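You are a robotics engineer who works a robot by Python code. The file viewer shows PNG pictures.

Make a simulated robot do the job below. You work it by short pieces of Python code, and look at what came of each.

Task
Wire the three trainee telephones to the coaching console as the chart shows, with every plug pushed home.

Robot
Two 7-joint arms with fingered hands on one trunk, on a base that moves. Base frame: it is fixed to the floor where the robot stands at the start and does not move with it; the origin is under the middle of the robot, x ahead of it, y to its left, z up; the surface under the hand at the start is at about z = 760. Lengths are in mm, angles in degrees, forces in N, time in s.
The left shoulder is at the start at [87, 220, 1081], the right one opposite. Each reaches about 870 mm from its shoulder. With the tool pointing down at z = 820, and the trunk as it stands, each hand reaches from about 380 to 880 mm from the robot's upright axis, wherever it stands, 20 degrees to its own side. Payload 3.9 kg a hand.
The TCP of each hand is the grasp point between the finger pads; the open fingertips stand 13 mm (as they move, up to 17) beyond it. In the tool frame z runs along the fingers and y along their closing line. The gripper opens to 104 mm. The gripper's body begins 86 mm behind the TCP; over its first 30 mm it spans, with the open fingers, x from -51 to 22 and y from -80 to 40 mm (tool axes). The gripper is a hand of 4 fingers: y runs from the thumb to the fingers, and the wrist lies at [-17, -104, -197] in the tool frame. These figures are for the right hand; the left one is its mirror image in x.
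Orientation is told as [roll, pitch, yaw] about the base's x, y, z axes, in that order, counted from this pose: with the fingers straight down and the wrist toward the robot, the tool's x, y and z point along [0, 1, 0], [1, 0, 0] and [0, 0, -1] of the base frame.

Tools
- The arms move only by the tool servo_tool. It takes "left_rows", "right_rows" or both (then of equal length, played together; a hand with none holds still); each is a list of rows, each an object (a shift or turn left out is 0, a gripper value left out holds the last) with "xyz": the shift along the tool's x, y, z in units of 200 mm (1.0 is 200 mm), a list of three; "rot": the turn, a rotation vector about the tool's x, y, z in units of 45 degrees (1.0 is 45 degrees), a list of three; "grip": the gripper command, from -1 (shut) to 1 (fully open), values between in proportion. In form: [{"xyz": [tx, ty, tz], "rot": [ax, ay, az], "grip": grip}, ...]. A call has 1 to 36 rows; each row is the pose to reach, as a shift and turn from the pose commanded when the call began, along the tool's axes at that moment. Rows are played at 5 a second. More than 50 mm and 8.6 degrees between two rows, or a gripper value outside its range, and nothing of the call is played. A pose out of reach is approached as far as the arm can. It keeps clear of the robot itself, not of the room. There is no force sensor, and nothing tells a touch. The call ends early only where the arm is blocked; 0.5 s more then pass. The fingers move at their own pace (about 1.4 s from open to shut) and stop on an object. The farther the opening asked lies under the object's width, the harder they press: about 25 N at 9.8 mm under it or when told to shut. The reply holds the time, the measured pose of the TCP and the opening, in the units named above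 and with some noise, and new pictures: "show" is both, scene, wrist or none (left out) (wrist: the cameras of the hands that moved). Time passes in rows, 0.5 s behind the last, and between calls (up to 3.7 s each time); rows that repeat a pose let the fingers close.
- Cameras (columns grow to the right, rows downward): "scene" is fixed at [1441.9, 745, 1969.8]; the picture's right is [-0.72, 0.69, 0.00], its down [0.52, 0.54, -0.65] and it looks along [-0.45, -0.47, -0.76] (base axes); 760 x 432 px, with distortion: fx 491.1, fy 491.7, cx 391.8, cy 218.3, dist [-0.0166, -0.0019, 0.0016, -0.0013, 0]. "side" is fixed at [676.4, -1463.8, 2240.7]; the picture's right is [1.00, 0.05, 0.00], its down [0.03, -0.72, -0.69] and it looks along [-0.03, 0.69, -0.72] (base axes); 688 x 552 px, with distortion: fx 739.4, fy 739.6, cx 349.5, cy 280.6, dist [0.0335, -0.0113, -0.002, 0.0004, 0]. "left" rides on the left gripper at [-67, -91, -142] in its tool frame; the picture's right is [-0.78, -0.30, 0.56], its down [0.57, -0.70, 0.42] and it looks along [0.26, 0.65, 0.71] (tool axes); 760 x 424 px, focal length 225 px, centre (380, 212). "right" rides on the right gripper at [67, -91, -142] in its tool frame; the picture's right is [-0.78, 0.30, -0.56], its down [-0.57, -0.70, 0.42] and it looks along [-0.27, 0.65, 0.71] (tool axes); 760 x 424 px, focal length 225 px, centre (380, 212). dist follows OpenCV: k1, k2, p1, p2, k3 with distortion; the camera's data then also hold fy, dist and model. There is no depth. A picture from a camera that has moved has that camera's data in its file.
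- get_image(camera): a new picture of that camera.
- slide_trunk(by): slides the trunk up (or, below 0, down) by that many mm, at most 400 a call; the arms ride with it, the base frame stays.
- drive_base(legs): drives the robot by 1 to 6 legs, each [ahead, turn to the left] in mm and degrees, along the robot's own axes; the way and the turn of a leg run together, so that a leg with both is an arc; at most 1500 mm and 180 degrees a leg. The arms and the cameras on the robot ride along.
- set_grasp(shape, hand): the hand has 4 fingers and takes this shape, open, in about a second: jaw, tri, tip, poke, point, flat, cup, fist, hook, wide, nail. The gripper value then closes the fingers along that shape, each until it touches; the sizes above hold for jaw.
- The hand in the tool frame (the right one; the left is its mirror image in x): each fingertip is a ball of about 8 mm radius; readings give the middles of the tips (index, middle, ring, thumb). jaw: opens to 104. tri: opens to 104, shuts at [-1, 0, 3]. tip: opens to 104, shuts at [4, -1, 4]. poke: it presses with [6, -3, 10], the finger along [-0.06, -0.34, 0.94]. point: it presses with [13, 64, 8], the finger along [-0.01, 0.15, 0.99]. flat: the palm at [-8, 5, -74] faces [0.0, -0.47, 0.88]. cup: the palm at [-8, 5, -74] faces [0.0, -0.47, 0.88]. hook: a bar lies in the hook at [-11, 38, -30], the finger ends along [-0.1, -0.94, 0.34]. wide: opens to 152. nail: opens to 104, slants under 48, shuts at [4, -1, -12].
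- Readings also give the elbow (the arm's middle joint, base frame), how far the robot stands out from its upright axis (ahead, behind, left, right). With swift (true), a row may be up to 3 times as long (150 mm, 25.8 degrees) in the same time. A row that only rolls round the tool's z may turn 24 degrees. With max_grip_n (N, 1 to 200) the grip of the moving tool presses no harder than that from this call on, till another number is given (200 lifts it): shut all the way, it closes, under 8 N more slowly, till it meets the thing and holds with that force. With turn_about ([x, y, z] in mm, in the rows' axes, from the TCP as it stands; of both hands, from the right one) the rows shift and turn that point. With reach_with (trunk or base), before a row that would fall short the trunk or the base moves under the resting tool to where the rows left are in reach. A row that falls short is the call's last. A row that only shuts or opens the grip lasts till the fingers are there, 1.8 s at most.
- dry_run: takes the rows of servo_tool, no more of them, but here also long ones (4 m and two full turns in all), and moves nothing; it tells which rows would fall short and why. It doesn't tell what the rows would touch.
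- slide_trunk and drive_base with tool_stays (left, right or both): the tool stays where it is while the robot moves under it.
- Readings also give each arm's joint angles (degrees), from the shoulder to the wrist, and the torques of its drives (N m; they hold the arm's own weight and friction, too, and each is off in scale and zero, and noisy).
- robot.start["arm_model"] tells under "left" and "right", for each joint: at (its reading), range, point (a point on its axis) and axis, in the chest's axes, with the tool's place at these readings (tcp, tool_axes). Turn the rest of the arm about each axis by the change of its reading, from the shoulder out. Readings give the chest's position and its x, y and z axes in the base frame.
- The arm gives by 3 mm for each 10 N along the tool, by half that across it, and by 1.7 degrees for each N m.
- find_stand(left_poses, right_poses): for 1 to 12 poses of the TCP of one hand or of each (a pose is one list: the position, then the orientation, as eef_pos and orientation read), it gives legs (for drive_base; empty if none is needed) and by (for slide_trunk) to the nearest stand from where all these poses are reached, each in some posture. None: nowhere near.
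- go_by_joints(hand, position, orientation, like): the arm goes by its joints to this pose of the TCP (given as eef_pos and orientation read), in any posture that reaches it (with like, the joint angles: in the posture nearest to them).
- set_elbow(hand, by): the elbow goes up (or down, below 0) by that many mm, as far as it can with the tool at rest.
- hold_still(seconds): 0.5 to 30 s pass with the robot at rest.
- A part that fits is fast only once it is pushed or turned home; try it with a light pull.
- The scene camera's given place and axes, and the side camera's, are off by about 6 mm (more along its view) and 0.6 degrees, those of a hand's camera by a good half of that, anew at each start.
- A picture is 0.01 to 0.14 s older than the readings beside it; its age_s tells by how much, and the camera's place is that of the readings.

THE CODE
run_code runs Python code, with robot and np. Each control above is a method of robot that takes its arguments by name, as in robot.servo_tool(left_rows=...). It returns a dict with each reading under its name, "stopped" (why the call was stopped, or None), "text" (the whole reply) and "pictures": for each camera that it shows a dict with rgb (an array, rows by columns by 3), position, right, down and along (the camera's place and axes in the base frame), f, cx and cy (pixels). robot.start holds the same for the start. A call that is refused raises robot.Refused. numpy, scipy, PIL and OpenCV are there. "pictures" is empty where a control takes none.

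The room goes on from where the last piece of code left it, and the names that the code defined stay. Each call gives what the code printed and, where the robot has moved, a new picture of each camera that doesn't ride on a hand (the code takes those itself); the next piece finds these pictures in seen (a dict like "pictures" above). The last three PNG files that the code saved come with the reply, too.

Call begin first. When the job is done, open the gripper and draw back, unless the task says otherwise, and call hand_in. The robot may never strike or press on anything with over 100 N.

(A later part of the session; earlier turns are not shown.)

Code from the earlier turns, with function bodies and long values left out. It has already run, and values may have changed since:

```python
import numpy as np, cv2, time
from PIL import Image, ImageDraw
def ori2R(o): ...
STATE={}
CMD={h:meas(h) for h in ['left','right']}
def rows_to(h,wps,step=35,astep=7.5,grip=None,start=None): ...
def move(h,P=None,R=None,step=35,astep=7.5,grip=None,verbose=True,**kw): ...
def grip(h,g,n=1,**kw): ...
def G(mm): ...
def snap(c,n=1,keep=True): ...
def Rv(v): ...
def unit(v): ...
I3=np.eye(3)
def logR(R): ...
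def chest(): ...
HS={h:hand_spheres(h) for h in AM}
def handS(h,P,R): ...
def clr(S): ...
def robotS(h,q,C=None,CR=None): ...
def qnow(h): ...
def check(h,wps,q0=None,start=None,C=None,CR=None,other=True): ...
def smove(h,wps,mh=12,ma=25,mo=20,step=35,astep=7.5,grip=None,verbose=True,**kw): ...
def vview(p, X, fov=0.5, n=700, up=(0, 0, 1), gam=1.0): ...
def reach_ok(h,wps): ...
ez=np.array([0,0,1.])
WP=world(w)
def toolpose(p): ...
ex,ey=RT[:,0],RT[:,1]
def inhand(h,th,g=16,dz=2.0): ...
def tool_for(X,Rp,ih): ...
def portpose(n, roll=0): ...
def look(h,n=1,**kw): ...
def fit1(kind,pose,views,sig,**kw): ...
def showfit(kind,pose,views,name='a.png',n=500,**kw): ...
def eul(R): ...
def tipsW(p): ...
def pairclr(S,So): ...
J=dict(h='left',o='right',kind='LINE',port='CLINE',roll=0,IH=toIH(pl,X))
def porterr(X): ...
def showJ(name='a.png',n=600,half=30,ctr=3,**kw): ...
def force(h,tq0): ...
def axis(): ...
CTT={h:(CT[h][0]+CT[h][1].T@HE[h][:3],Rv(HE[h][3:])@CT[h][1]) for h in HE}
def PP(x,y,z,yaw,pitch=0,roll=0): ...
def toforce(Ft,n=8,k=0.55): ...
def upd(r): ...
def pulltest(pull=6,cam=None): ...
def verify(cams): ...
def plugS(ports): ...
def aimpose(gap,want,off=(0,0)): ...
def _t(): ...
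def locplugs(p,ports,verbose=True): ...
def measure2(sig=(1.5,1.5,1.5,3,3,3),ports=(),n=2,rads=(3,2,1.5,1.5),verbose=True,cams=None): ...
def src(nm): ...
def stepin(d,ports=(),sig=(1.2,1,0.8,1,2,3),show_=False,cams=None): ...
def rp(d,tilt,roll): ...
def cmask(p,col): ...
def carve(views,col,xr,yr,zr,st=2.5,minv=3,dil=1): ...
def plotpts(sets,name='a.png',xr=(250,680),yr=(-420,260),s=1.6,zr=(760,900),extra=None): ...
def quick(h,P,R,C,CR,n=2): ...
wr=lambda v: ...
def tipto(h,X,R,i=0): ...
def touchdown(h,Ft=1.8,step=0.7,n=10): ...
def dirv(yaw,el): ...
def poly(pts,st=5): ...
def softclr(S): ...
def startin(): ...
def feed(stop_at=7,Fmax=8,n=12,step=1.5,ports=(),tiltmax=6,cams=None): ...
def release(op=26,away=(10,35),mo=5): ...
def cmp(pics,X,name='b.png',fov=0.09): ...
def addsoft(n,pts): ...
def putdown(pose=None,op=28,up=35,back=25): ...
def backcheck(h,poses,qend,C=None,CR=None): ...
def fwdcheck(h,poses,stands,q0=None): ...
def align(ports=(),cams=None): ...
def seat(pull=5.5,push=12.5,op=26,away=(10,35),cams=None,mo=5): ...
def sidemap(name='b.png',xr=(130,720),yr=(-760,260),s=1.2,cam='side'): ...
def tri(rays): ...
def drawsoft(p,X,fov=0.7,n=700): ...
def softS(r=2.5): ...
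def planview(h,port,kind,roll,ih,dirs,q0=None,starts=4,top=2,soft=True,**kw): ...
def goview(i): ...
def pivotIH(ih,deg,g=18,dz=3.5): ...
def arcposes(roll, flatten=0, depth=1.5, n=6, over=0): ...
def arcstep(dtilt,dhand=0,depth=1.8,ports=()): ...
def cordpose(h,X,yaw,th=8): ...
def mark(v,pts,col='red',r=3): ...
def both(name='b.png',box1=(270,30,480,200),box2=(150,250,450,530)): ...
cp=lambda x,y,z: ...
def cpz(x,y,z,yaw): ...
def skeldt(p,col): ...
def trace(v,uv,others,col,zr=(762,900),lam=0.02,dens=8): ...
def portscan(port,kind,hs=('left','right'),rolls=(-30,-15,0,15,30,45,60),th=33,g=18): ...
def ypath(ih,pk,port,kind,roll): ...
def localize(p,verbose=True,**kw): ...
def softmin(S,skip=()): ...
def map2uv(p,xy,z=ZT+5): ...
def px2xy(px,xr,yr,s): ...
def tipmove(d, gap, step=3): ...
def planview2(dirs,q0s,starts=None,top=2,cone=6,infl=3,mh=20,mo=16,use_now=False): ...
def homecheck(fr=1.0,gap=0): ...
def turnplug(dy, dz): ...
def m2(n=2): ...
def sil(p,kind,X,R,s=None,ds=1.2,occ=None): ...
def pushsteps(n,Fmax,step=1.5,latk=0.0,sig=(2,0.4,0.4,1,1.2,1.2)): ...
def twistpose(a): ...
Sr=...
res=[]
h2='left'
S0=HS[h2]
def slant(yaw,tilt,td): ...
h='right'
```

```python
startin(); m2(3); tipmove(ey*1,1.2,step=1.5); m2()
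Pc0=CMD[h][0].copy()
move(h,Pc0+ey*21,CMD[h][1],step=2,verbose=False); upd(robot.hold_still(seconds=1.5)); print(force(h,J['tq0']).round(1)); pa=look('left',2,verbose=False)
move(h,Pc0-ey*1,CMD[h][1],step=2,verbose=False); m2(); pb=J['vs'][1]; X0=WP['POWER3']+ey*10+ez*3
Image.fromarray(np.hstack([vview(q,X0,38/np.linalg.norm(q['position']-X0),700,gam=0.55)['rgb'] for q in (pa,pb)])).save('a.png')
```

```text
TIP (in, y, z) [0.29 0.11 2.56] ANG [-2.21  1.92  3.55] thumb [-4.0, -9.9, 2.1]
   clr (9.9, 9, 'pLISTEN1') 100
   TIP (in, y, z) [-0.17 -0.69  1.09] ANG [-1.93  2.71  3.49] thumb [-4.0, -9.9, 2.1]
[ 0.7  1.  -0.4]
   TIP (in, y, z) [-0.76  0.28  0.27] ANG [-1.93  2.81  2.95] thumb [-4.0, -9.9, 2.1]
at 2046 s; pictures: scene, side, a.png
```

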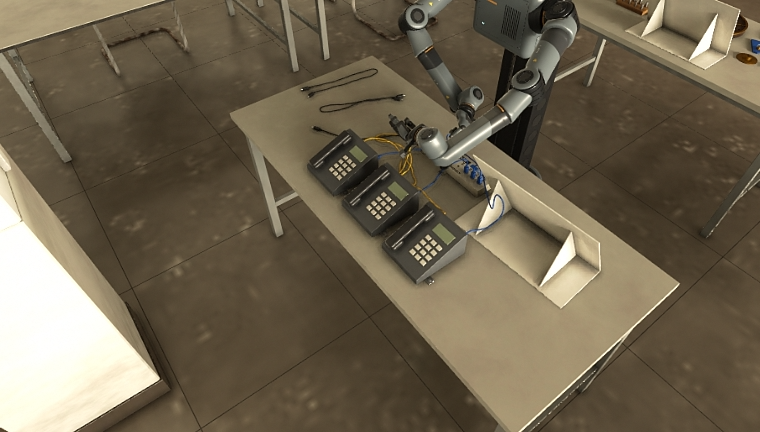

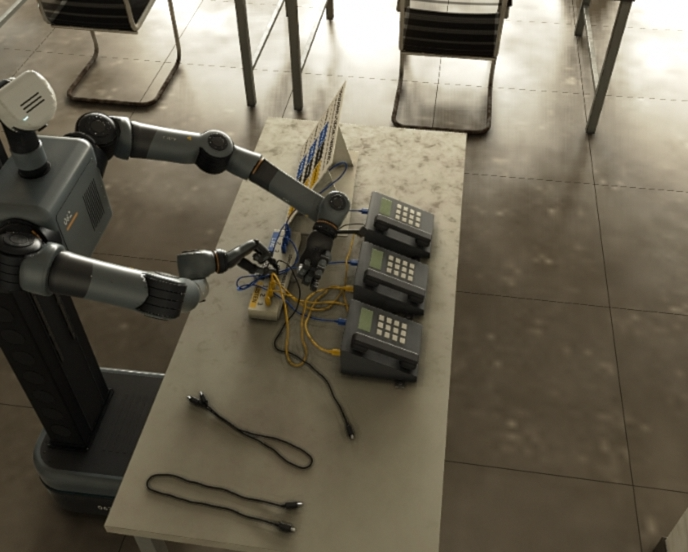

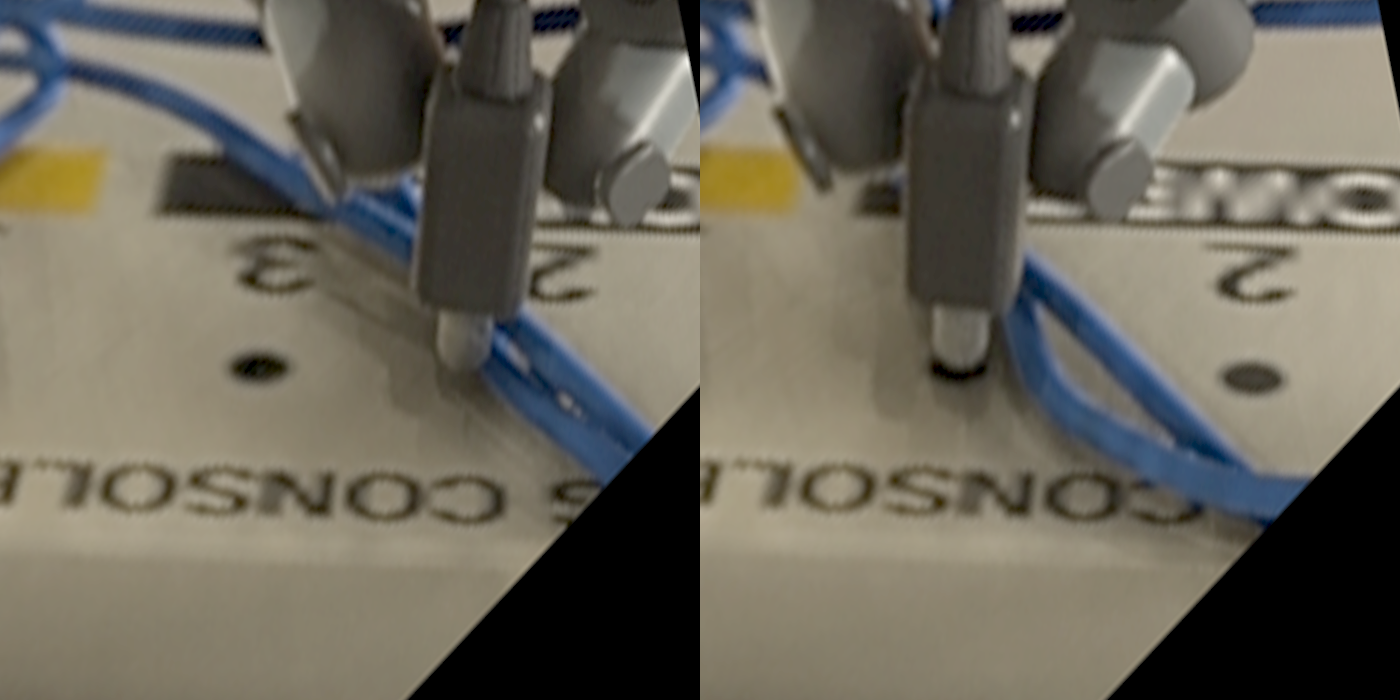

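```python
Pc0=CMD[h][0].copy()
move(h,Pc0+ey*20-ex*16,CMD[h][1],step=2,verbose=False); upd(robot.hold_still(seconds=1.5)); print(force(h,J['tq0']).round(1)); pa=look('left',2,verbose=False)
move(h,Pc0,CMD[h][1],step=2,verbose=False); m2(); pb=J['vs'][1]
Image.fromarray(np.hstack([vview(q,X0,38/np.linalg.norm(q['position']-X0),700,gam=0.55)['rgb'] for q in (pa,pb)])).save('a.png')
```

```text
[-0.3  0.6 -0.2]
   TIP (in, y, z) [-0.24  0.23  0.23] ANG [-0.21  4.44  2.38] thumb [-4.0, -9.9, 2.1]
at 2054 s; pictures: scene, side, a.png
```

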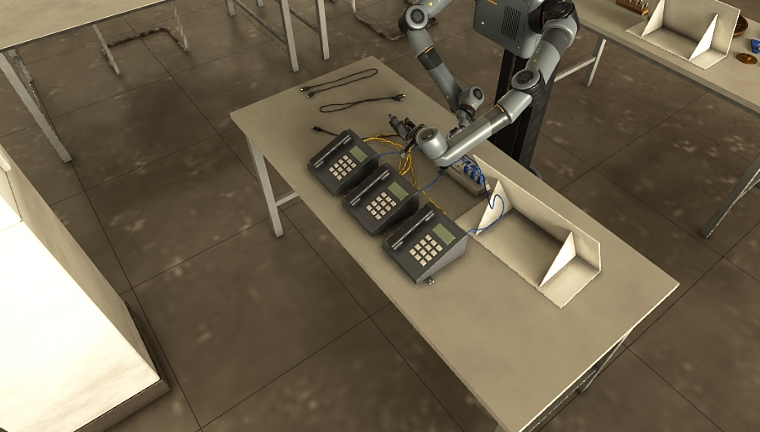

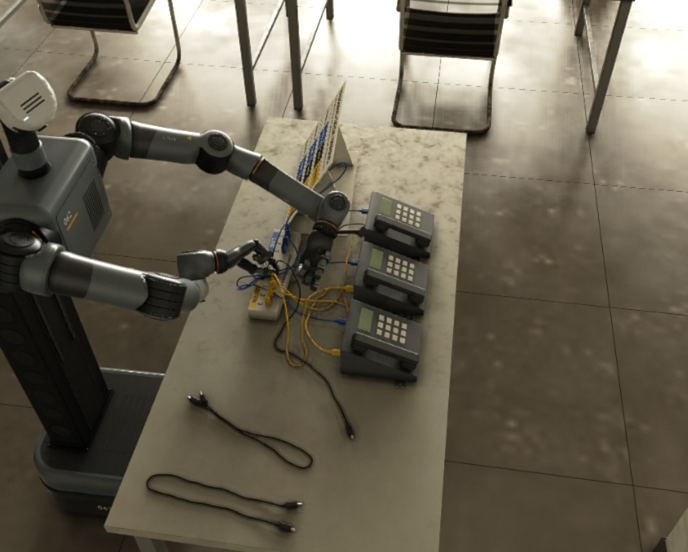

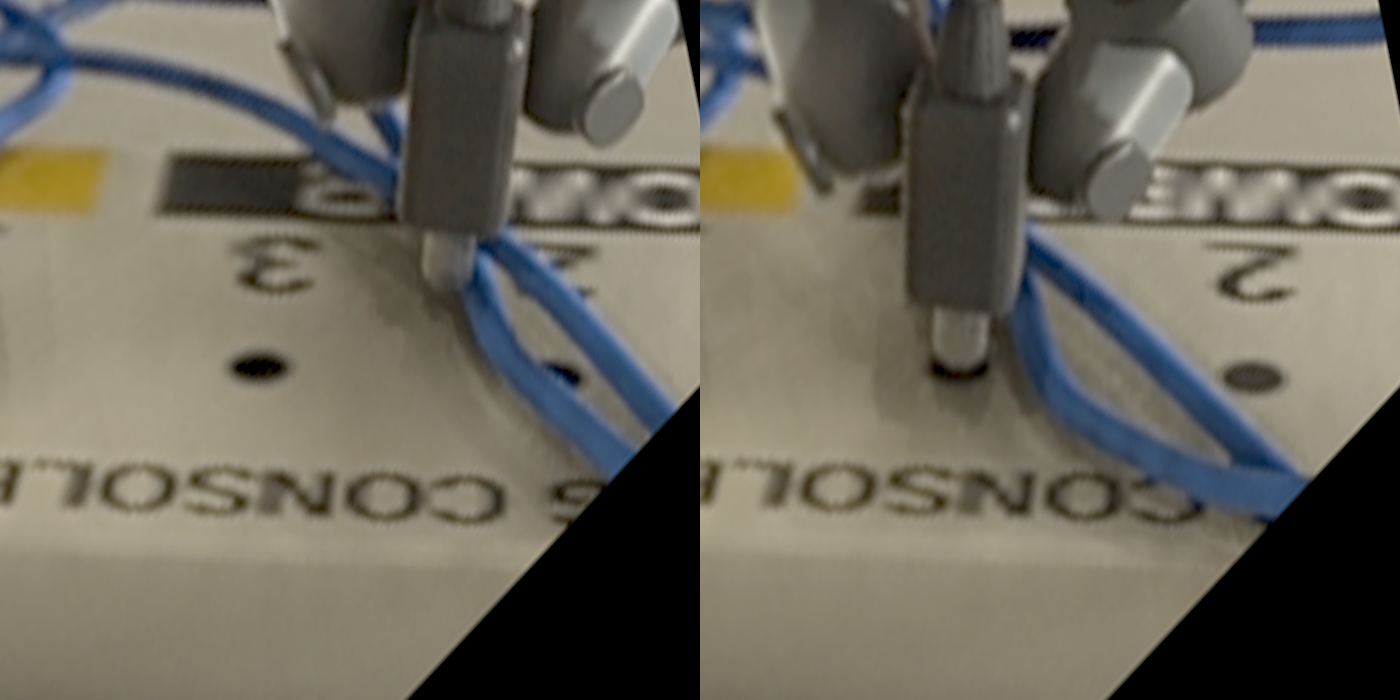

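```python
startin()
for k in range(8):
    tip,ang=porterr(J['X']); lat=np.clip(-tip[1:]*0.6,-0.6,0.6) if tip[0]<1 else np.clip(np.radians([ang[2],-ang[1]])*20*0.3,-0.4,0.4)
    stepin([1.5,*lat],sig=(2,0.6,0.6,1,1.5,1.5))
    if J['F'][0]>6.5 or porterr(J['X'])[0][0]>5: break
showJ(half=30,ctr=-3)
```

```text
TIP (in, y, z) [ 0.68 -0.34 -0.12] ANG [-0.16  4.57  2.32] thumb [-4.0, -9.9, 2.1]
      adv 1.5 F [ 0.   0.5 -0.1] gap 2.5
   TIP (in, y, z) [1.72 0.15 0.36] ANG [0.54 3.91 0.52] thumb [-2.8, -9.6, 2.6]
      adv 3.0 F [ 0.7  1.  -0. ] gap 2.5
   TIP (in, y, z) [ 2.41 -0.05 -0.3 ] ANG [ 0.84  3.26 -1.98] thumb [-1.9, -9.8, 2.6]
      adv 4.5 F [ 1.1  1.3 -0.3] gap 2.5
   TIP (in, y, z) [ 3.59 -0.58 -0.07] ANG [0.65 3.94 0.2 ] thumb [-4.3, -8.9, 2.1]
      adv 6.0 F [ 2.8  1.8 -0.6] gap 1.9
   TIP (in, y, z) [ 3.3  -0.3  -0.81] ANG [0.56 4.7  2.99] thumb [-4.3, -8.9, 2.1]
      adv 7.5 F [ 3.5  2.7 -0.7] gap 1.9
   TIP (in, y, z) [ 3.64 -0.24 -1.05] ANG [0.15 4.59 2.92] thumb [-4.0, -6.8, 1.9]
      adv 9.0 F [ 5.3  4.1 -1.1] gap 2.0
   TIP (in, y, z) [ 4.04 -0.23 -0.75] ANG [0.12 4.41 3.39] thumb [-4.0, -6.8, 1.9]
      adv 10.5 F [ 7.2  3.6 -1.4] gap 2.0
at 2065 s; pictures: scene, side, a.png
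```

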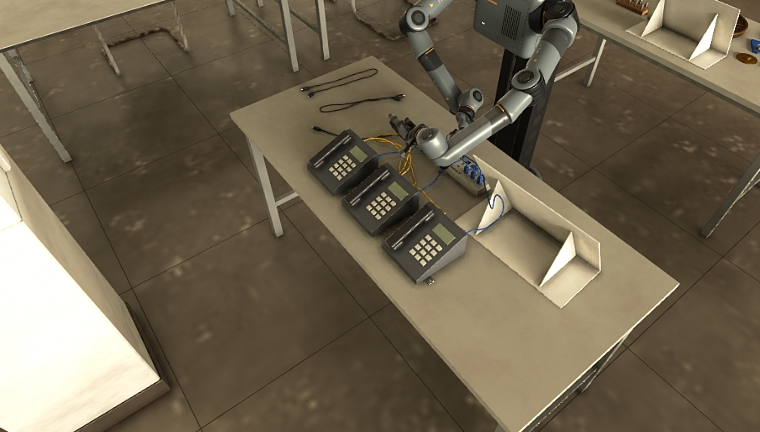

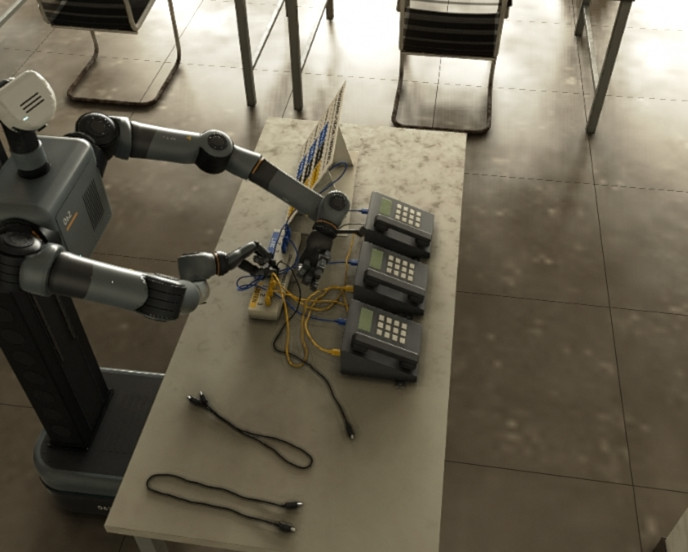

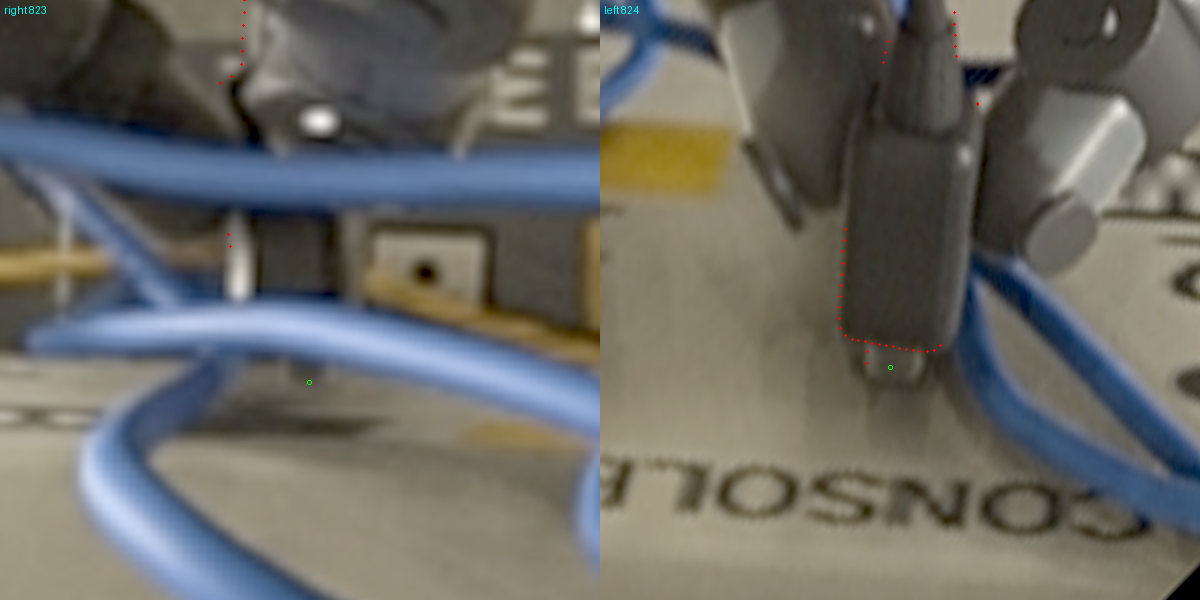

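```python
print(toforce(0.5).round(1))
move(h,CMD[h][0]+axis()@[0,-1.5,0],step=1.5,verbose=False)
grip(h,G(18),3); upd(robot.hold_still(seconds=1.0)); print(STATE['right_fingertips'],force(h,J['tq0']).round(1))
vs=[localize(snap(c,3),False) for c in ('right','left')]; Xp,Rp=portpose('POWER3',-7)
X=fit1('POWER',(Xp-Rp[:,0]*5.8,Rp),vs,(1.5,0.5,0.5,6,5,5),rads=(3,2,1.5,1.25)); print(porterr(X),[(X[1].T@(t-X[0])).round(1) for t in tipsW(vs[0])]); J['X']=X; J['vs']=vs; showJ(half=30,ctr=-8)
```

```text
[-0.3  3.6 -0.5]
[[7.9, 15.6, 3.8], [-10.6, -3.3, -45.6], [-30.2, -6.9, -53.5], [-0.3, -17.8, 3.3]] [-0.3 -0.1 -0.3]
fit POWER [(825, 9, 17), (826, 17, 55)] dx [ 1.51  0.67 -0.45 -6.86  1.54  0.63] sd [0.33 0.15 0.41 3.41 3.34 1.1 ] {}
(array([ 5.1 ,  0.87, -1.04]), array([-6.86,  1.54,  0.63])) [array([-21.5, -20.7,   0.1]), array([-15.5,  12.7,   5.7])]
at 2069 s; pictures: scene, side, a.png
```

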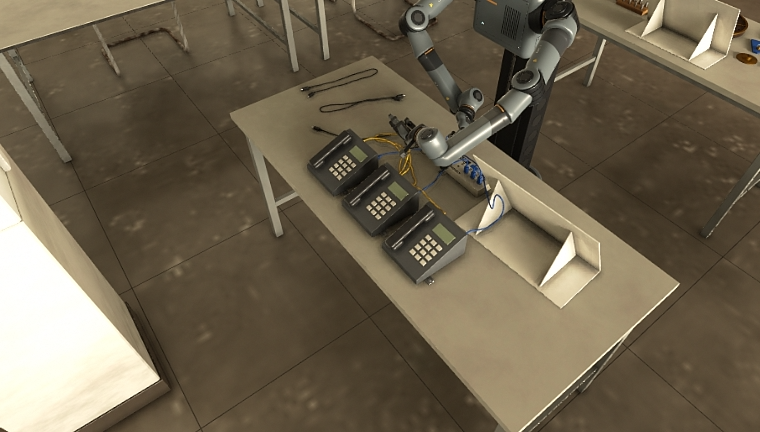

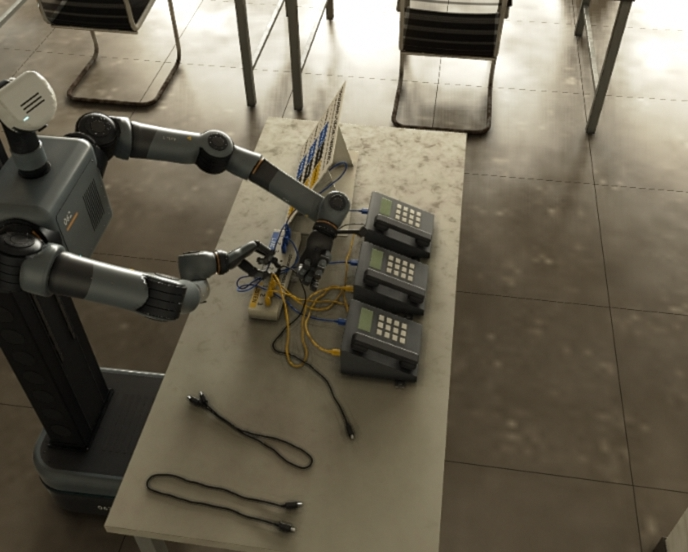

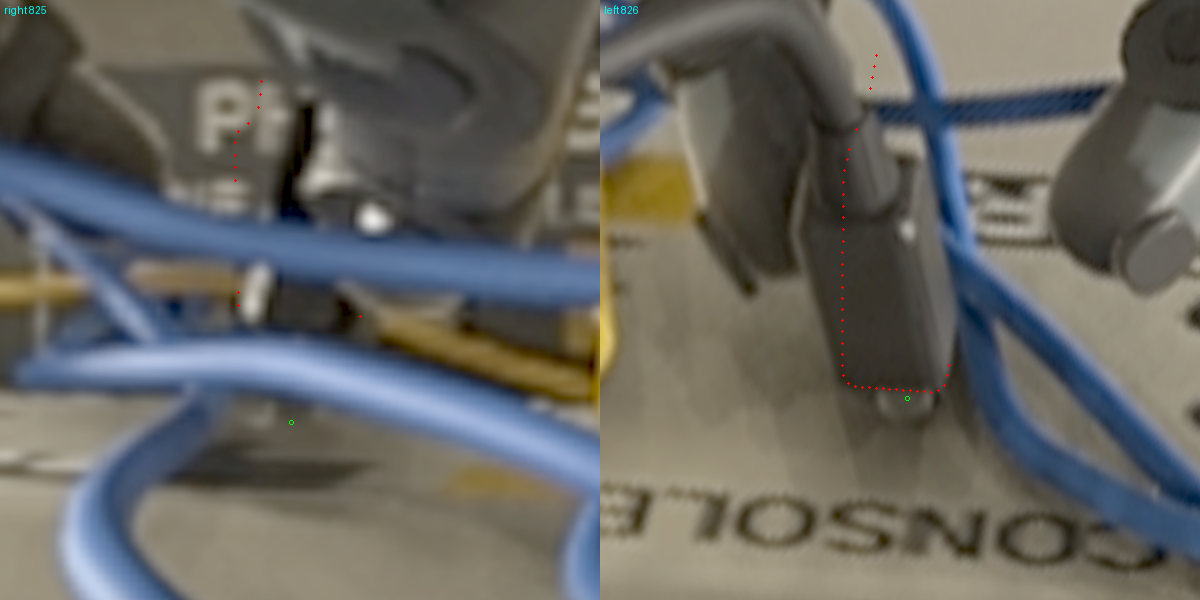

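```python
Rq=Rp@Rv([0,-18,-9]); X=fit1('POWER',(Xp+Rp[:,0]*3.3-Rq[:,0]*9.4,Rq),vs,(1.5,1,1,8,6,5),rads=(4,3,2,1.5,1.25)); print(porterr(X),[(X[1].T@(t-X[0])).round(1) for t in tipsW(vs[0])]); J['X']=X; J['vs']=vs; showJ(half=30,ctr=-8)
```

```text
fit POWER [(826, 45, 87)] dx [ -0.73  -0.8    0.92 -18.8    1.2    2.35] sd [0.89 0.36 0.74 1.17 2.9  0.8 ] {}
(array([2.48, 0.12, 0.09]), array([-18.86, -15.16,  -9.53])) [array([-14.2, -25.2,   1.7]), array([-12.4,   7.2,  13.1])]
at 2069 s; pictures: a.png
```

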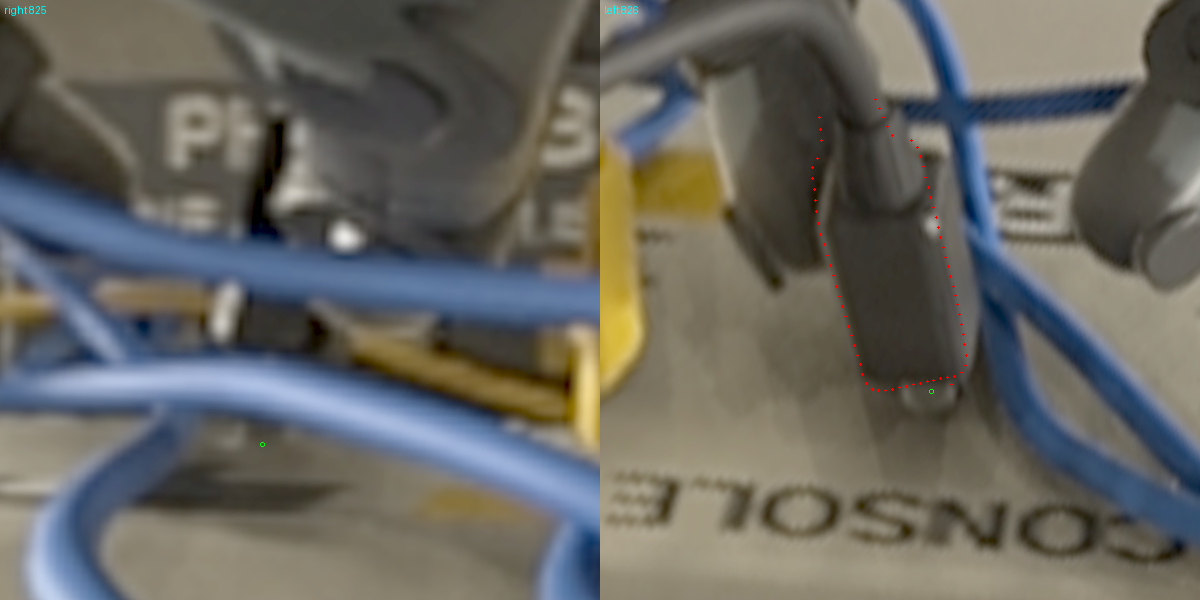

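```python
Rq=Rp@Rv([0,-18,-8])@Rv([4,0,0]); X=fit1('POWER',(Xp+Rp[:,0]*3.0-Rq[:,0]*9.4,Rq),vs,(1,0.7,0.7,2,5,4),rads=(2,1.5,1.25)); print(porterr(X),[(X[1].T@(t-X[0])).round(1) for t in tipsW(vs[0])]); J['X']=X; J['vs']=vs; showJ(half=30,ctr=-8)
tw=np.array(tipsW(vs[0])); print(tw,X[0]-X[1][:,0]*18,WP['LISTEN1'])
ih=inhand('right',33,19,0.5); P,R=tool_for(Xp-Rp[:,0]*6.2,Rp,ih); print(P-CMD[h][0],np.degrees(logR(R@CMD[h][1].T)))
```

```text
fit POWER [(825, 1, 3), (826, 28, 81)] dx [-0.62  0.47  0.27 -0.92 -3.01  4.78] sd [0.63 0.28 0.5  1.84 1.42 1.01] {}
(array([2.14, 2.27, 1.29]), array([  2.1 , -21.35,  -2.89])) [array([-14.7, -23.3,  11.7]), array([-10.8,  10.8,  10. ])]
[[414.86 -39.19 818.18]
 [405.86 -71.89 812.47]] [420.26 -64.86 816.01] [408.65 -97.03 792.65]
[ 0.96 -2.65  2.62] [-2.12  1.41 -0.75]
at 2069 s; pictures: a.png
```

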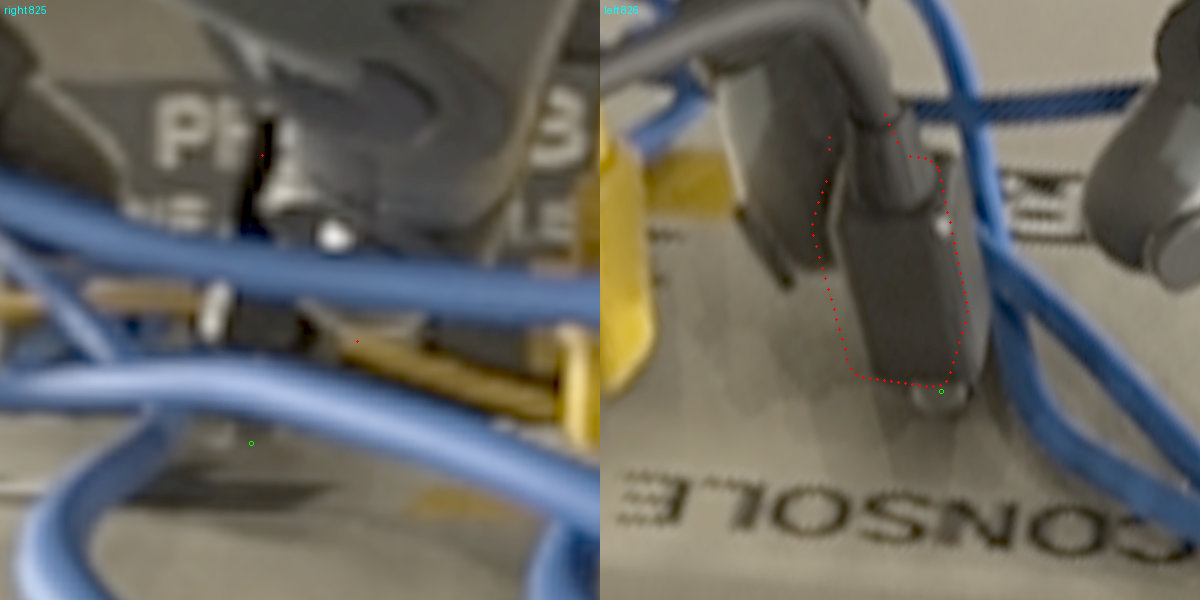

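```python
off=toolpose(vs[0])[0]-CMD[h][0]; print(off)
Rq=Rp@Rv([0,-12,0]); Xq=Xp+Rp[:,0]*3.2-Rq[:,0]*9.4; ih=inhand('right',33,19,0.5); P,R=tool_for(Xq-ey*1.5,Rq,ih); P=P-off
Pc,Rc=CMD[h]; w=[(Pc-ey*4.5+ez*1.5,Rc),(P,R)]; print(P-Pc,check(h,w),[(P+off+R@np.array(STATE['right_fingertips'][i])).round(1) for i in (0,3)])
```

```text
[-0.76  0.2   0.25]
[ 8.37 -5.92  1.98] {'hand': (2.1, 10, 'pLISTEN1'), 'arm': (106.2, 9, 'table'), 'marg': 30, 'ikerr': np.float64(0.1), 'other': 82, 'self': 150, 'q': array([  79.,   19., -113.,   95.,  -11.,  -59.,   78.])} [array([422.7, -45.1, 819.2]), array([412.4, -77.7, 815.3])]
at 2069 s; pictures: none, as the robot has not moved
```

```python
startin()
move(h,Pc-ey*3.5+ez*1.5,Rc,step=2,verbose=False); move(h,P+ey*1.2,R,step=1.5,astep=2,verbose=False); print(force(h,J['tq0']).round(1)); pa=look('left',2,verbose=False)
grip(h,-1,3,max_grip_n=17); upd(robot.hold_still(seconds=1.0)); print(STATE['right_finger_gap'],STATE['right_fingertips'],force(h,J['tq0']).round(1)); pb=look('left',2,verbose=False)
P2,R2=tool_for(Xp-Rp[:,0]*6.0,Rp,ih); move(h,P2-off,R2,step=1.2,astep=2,verbose=False); upd(robot.hold_still(seconds=0.5)); print(force(h,J['tq0']).round(1)); pc=look('left',2,verbose=False)
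X0=Xp+ez*15
Image.fromarray(np.hstack([vview(q,X0,28/np.linalg.norm(q['position']-X0),560,gam=0.5)['rgb'] for q in (pa,pb,pc)])).save('a.png')
```

```text
[ 0.4 -0.4  0.8]
0.0 [[6.3, -6.5, 1.0], [-10.7, -1.3, -51.7], [-29.1, -6.5, -62.4], [-5.2, 0.7, 0.6]] [1.5 0.8 0.1]
[ 0.6 -0.1  0.1]
at 2078 s; pictures: scene, side, a.png
```

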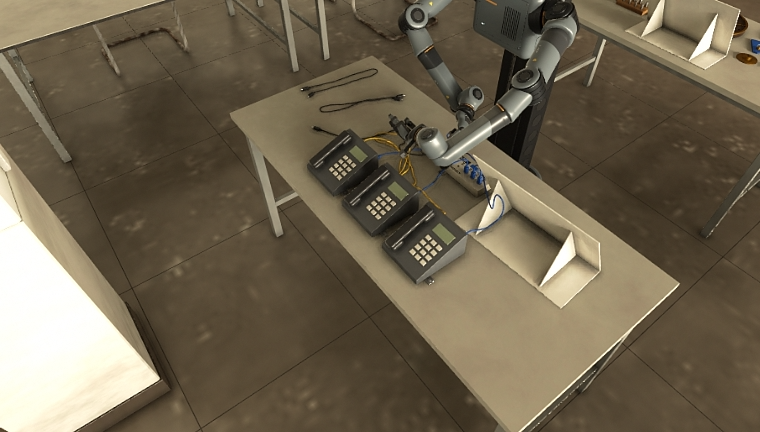

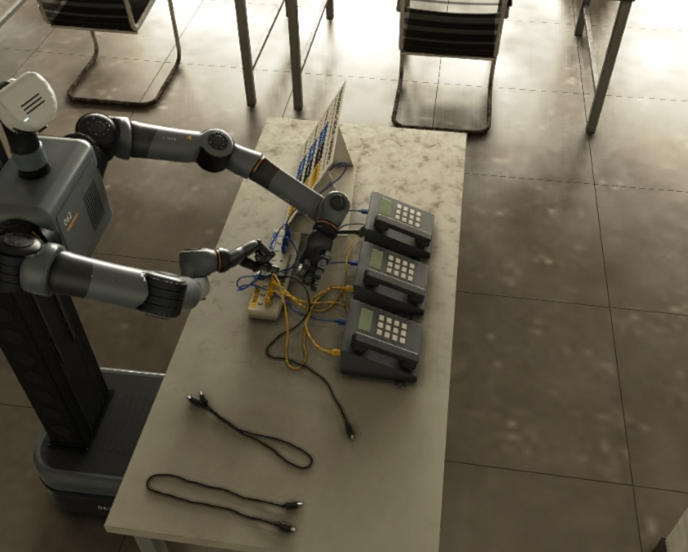

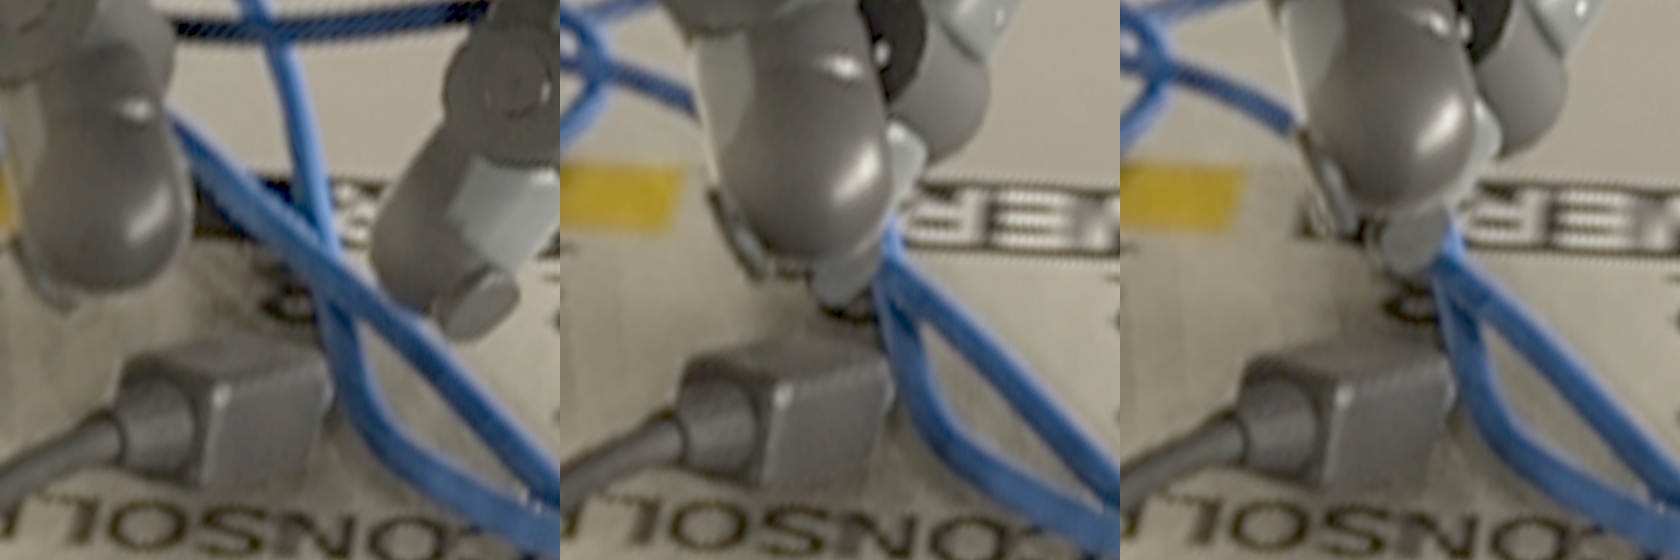

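```python
grip(h,G(16),2); Pc,Rc=CMD[h]; w=[(Pc+np.array([-15,3,35]),Rc),(Pc+np.array([-40,0,75]),Rc)]; print(check(h,w)); smove(h,w,mh=3,step=10,verbose=False)
vs=[look('right',3),look('left',3)]; X0=Xp+ez*10+ex*12
Image.fromarray(np.hstack([vview(q,X0,60/np.linalg.norm(q['position']-X0),750,gam=0.5)['rgb'] for q in vs])).save('a.png')
```

```text
{'hand': (15.2, 9, 'bLISTEN1'), 'arm': (130.7, 9, 'table'), 'marg': 31, 'ikerr': np.float64(0.3), 'other': 72, 'self': 112, 'q': array([  84.,   19., -112.,  109.,  -13.,  -78.,   70.])}
loc 830 right {'con': 13, 'A': 8, 'B': 17, 'C': 4} out 2 med 0.14 d [-0.08 -0.15  0.44 -0.03 -0.04  0.01]
loc 831 left {'con': 3, 'tC': 2, 'kC': 6} out 4 med 0.33 d [ 0.29 -0.24  0.12  0.07  0.02  0.05]
at 2085 s; pictures: scene, side, a.png
```

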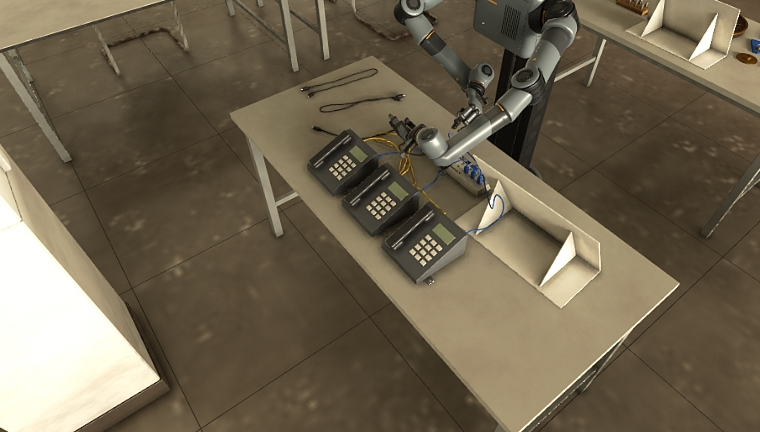

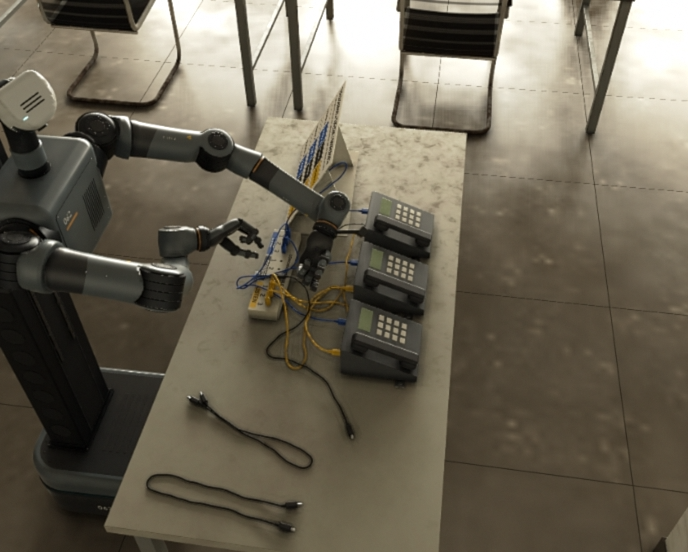

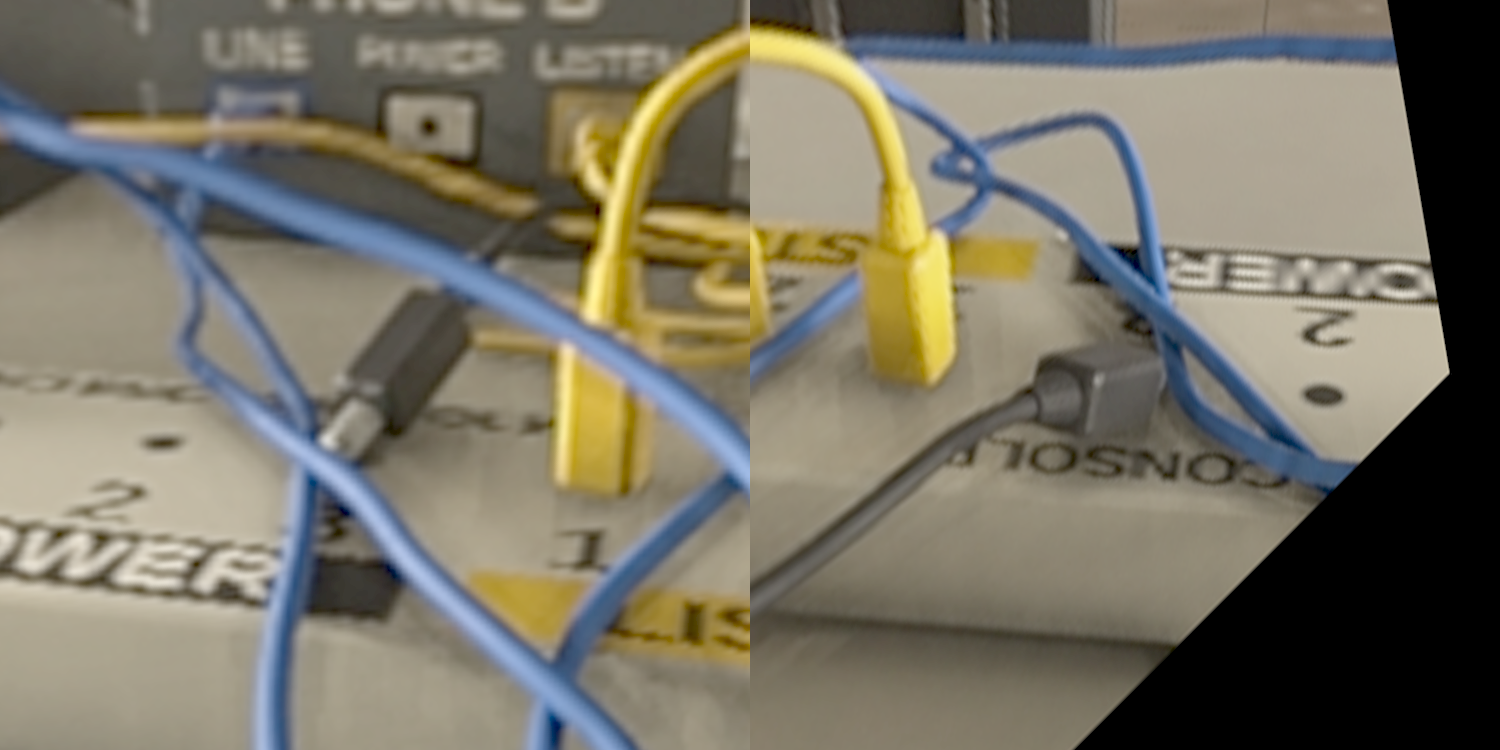

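```python
def pick_uv(p,X0,half,n,uv):
    v=vview(p,X0,half/np.linalg.norm(p['position']-X0),n); d=(uv[0]-v['cx'])/v['f']*v['right']+(uv[1]-v['cy'])/v['f']*v['down']+v['along']; return v['position'],unit(d)
def tri2(rays):
    A=sum(I3-np.outer(d,d) for o,d in rays); b=sum((I3-np.outer(d,d))@o for o,d in rays); return np.linalg.solve(A,b)
rear=tri2([pick_uv(vs[0],X0,60,750,(445,305)),pick_uv(vs[1],X0,60,750,(1066-750,396))]); front=tri2([pick_uv(vs[0],X0,60,750,(368,408)),pick_uv(vs[1],X0,60,750,(1135-750,378))]); print(rear,front,np.linalg.norm(rear-front))
a=unit(front-rear); pose=PP(*front,np.degrees(np.arctan2(a[1],a[0])),-np.degrees(np.arcsin(a[2])),0)
X=fit1('POWER',pose,vs,(1.5,1.5,1.5,8,4,4),rads=(3,2,1.5,1.25)); print(X[0],eul(X[1])); showfit('POWER',X,vs,'a.png',n=600,half=35,gam=0.5,ctr=-10)
```

```text
[440.37 -69.78 809.67] [420.04 -59.38 798.81] 25.28336503760191
fit POWER [(830, 39, 46), (831, 33, 77)] dx [ 1.24  0.94 -0.21  2.16 -1.47 -0.38] sd [0.28 0.11 0.1  2.81 0.49 0.65] {}
[418.62 -59.62 798.38] [  1.97  23.97 152.48]
at 2085 s; pictures: a.png
```

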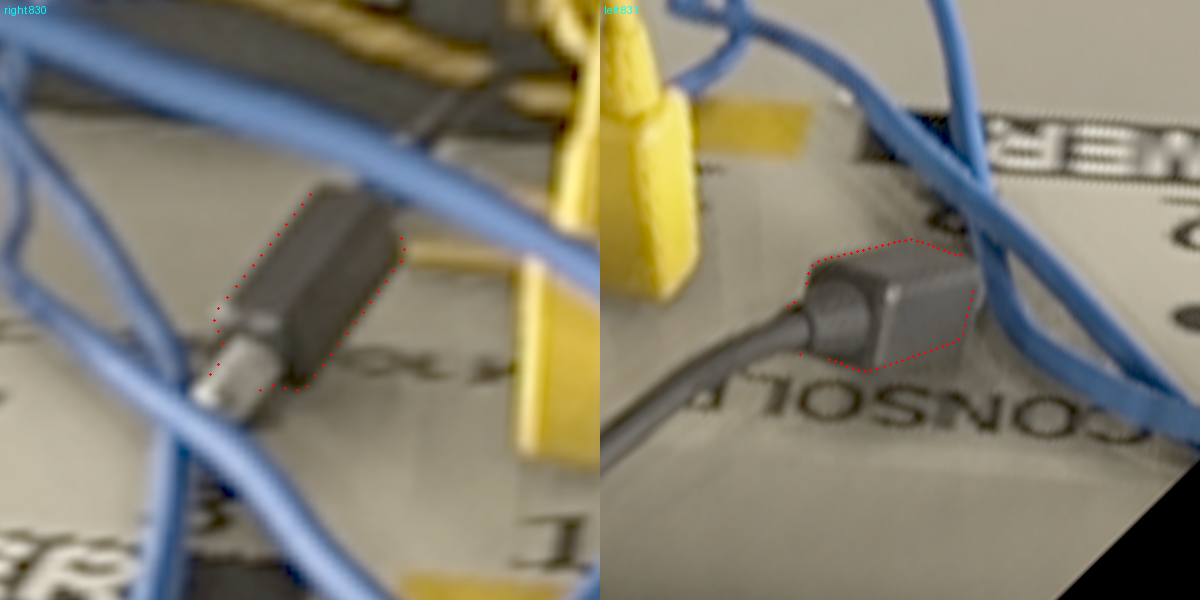

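```python
KP=X; Rk=PP(0,0,0,152.5,24,0)[1]; ih=inhand('right',36,19,0.7); P,R=tool_for(KP[0],Rk,ih); up=-R[:,2]
w=[(P+ez*110+np.array([-25,0,0]),R),(P+up*35,R),(P,R)]; c=check(h,w); print(c,reach_ok(h,w))
S=handS(h,P,R); print(clr(S[1:8]),clr(S[9:]),[(n,d,i) for n,d,i,_ in softclr(S) if d<15]); print([min(softmin(handS(h,*x),('K2',)) for x in rows_to(h,w[:k],20,5)) for k in (1,2,3)])
Xp,Rp=portpose('POWER3',-10)
w2=[tool_for(KP[0]+ez*25,Rk,ih),tool_for(*PP(412,-60,835,158,55),ih),tool_for(Xp+ez*40,Rp,ih),tool_for(Xp,Rp,ih)]; print(check(h,w2,q0=c['q'],start=(P,R)))
```

```text
{'hand': (-5.6, 12, 'bLISTEN1'), 'arm': (119.2, 9, 'bLISTEN3'), 'marg': 32, 'ikerr': np.float64(0.0), 'other': -14, 'self': 121, 'q': array([ 77.,  25., -94.,  87.,  61., -33.,  51.])} True
(12.2, 0, 'console') (-5.6, 3, 'bLISTEN1') [('B2', 1, 0), ('Y2', -4, 12), ('K2', -3, 24)]
[(41, 'B1', 0), (9, 'Y2', 10), (-4, 'Y2', 12)]
{'hand': (-2.4, 11, 'bLISTEN1'), 'arm': (115.5, 9, 'table'), 'marg': 33, 'ikerr': np.float64(0.2), 'other': -6, 'self': 152, 'q': array([  75.,   14., -114.,   91.,  -16.,  -69.,   75.])}
at 2085 s; pictures: scene, side
```

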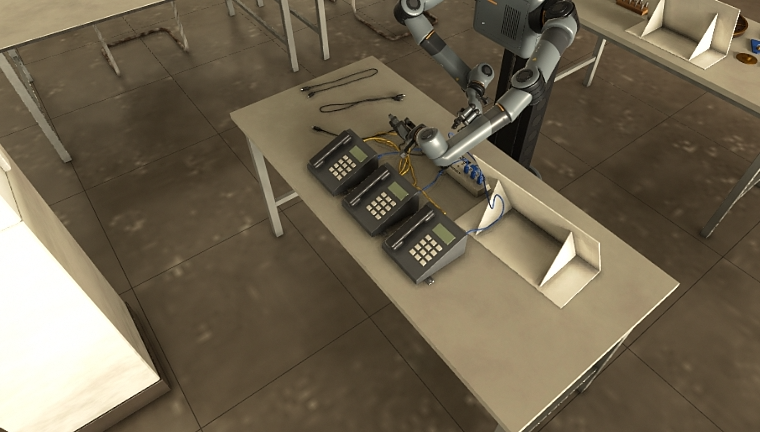

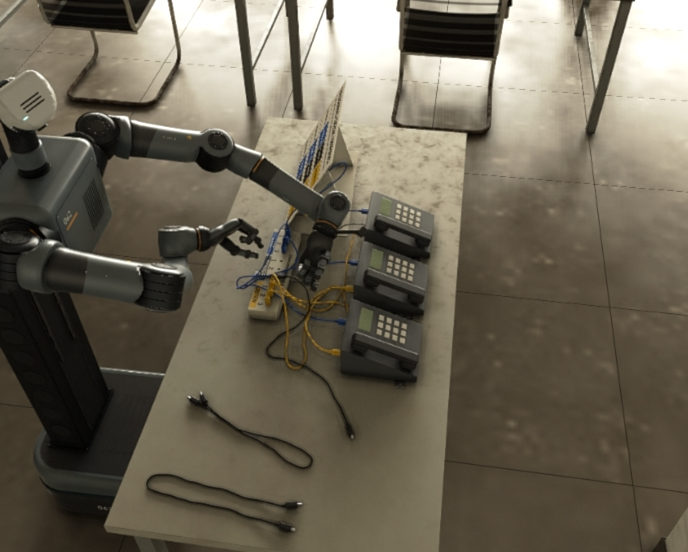

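```python
LV8=(CMD['left'][0].copy(),CMD['left'][1].copy())
Pl,Rl=CMD['left']; w=[(Pl+ez*90,Rl),(np.array([480,-130,1080.]),Rl),(np.array([380,60,1130.]),Rl)]; print(check('left',w),reach_ok('left',w))
smove('left',w,mh=14,ma=22,verbose=False)
for th in (33,38):
    for roll in (0,10,18,25):
        ih=inhand('right',th,19,0.7); P,R=tool_for(KP[0],PP(0,0,0,152.5,24,roll)[1],ih); S=handS(h,P,R)
        print(th,roll,clr(S[:8]),clr(S[8:]),[(n,d,i) for n,d,i,_ in softclr(S) if d<10 and n!='K2'],check(h,[(P,R)])['other'])
```

```text
{'hand': (73.1, 35, 'chart'), 'arm': (74.7, 8, 'chart'), 'marg': 19, 'ikerr': np.float64(0.0), 'other': 87, 'self': 230, 'q': array([ 62., 100., -79.,  88.,  -9.,  96., -83.])} True
33 0 (6.2, 0, 'console') (-7.5, 4, 'bLISTEN1') [('B2', 1, 0), ('Y2', -4, 12)] 148
33 10 (3.8, 0, 'console') (-0.5, 4, 'bLISTEN1') [('B2', 0, 0), ('Y2', 5, 11)] 141
33 18 (2.0, 0, 'console') (6.2, 3, 'bLISTEN1') [('B2', -1, 1), ('Y2', 9, 10)] 116
33 25 (0.4, 0, 'console') (10.3, 1, 'pLISTEN1') [('B2', 0, 1)] 95
38 0 (6.2, 0, 'console') (-4.2, 4, 'bLISTEN1') [('B2', 1, 0), ('Y2', -4, 12)] 148
38 10 (3.8, 0, 'console') (0.4, 4, 'bLISTEN1') [('B2', 0, 0), ('Y2', 5, 12)] 144
38 18 (1.9, 0, 'console') (6.2, 3, 'bLISTEN1') [('B2', 0, 1), ('Y2', 9, 10)] 121
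38 25 (0.3, 0, 'console') (10.2, 1, 'pLISTEN1') [('B2', 0, 1)] 101
at 2088 s; pictures: scene, side
```

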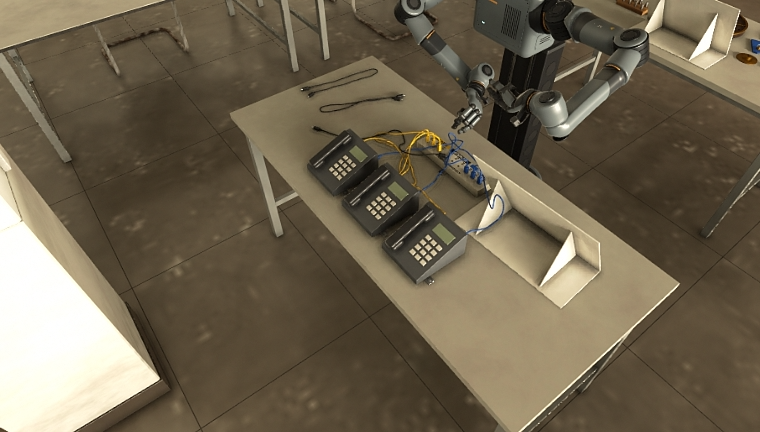

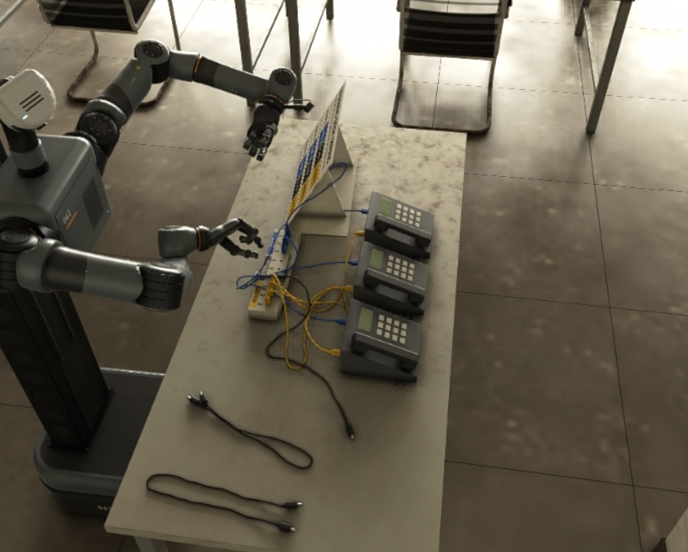

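```python
Rk=PP(0,0,0,152.5,24,15)[1]; ih=inhand('right',34,19,0.7); P,R=tool_for(KP[0],Rk,ih); up=-R[:,2]
w=[(CMD[h][0]+ez*40,CMD[h][1]),(P+ez*110+np.array([-10,0,0]),R),(P+up*40+ez*5,R)]; print(check(h,w),reach_ok(h,w),min(softmin(handS(h,*x),('K2',)) for x in rows_to(h,w,20,5)))
smove(h,w,mh=8,grip=G(18),verbose=False); p=look(h,3)
X=fit1('POWER',KP,[p]+vs,(1.5,1.5,1.5,5,3,3),rads=(3,2,1.5,1.25)); print(X[0],eul(X[1])); showfit('POWER',X,[p],'a.png',n=600,half=40,gam=0.5,ctr=-10)
```

```text
{'hand': (22.7, 9, 'bLISTEN1'), 'arm': (173.2, 9, 'bLISTEN3'), 'marg': 31, 'ikerr': np.float64(0.0), 'other': 87, 'self': 113, 'q': array([ 79.,  16., -83.,  79.,  68., -58.,  47.])} True (27, 'Y2', 10)
loc 832 right {'con': 26, 'A': 18, 'B': 1, 'C': 5} out 5 med 0.08 d [-0.25  0.14  0.75  0.   -0.01 -0.05]
fit POWER [(832, 29, 68), (830, 40, 44), (831, 30, 77)] dx [-0.36 -0.07 -0.08  5.77  0.11 -0.29] sd [0.21 0.08 0.1  2.32 0.52 0.46] {}
[419.02 -59.68 798.42] [  7.62  24.1  152.17]
at 2092 s; pictures: scene, side, a.png
```

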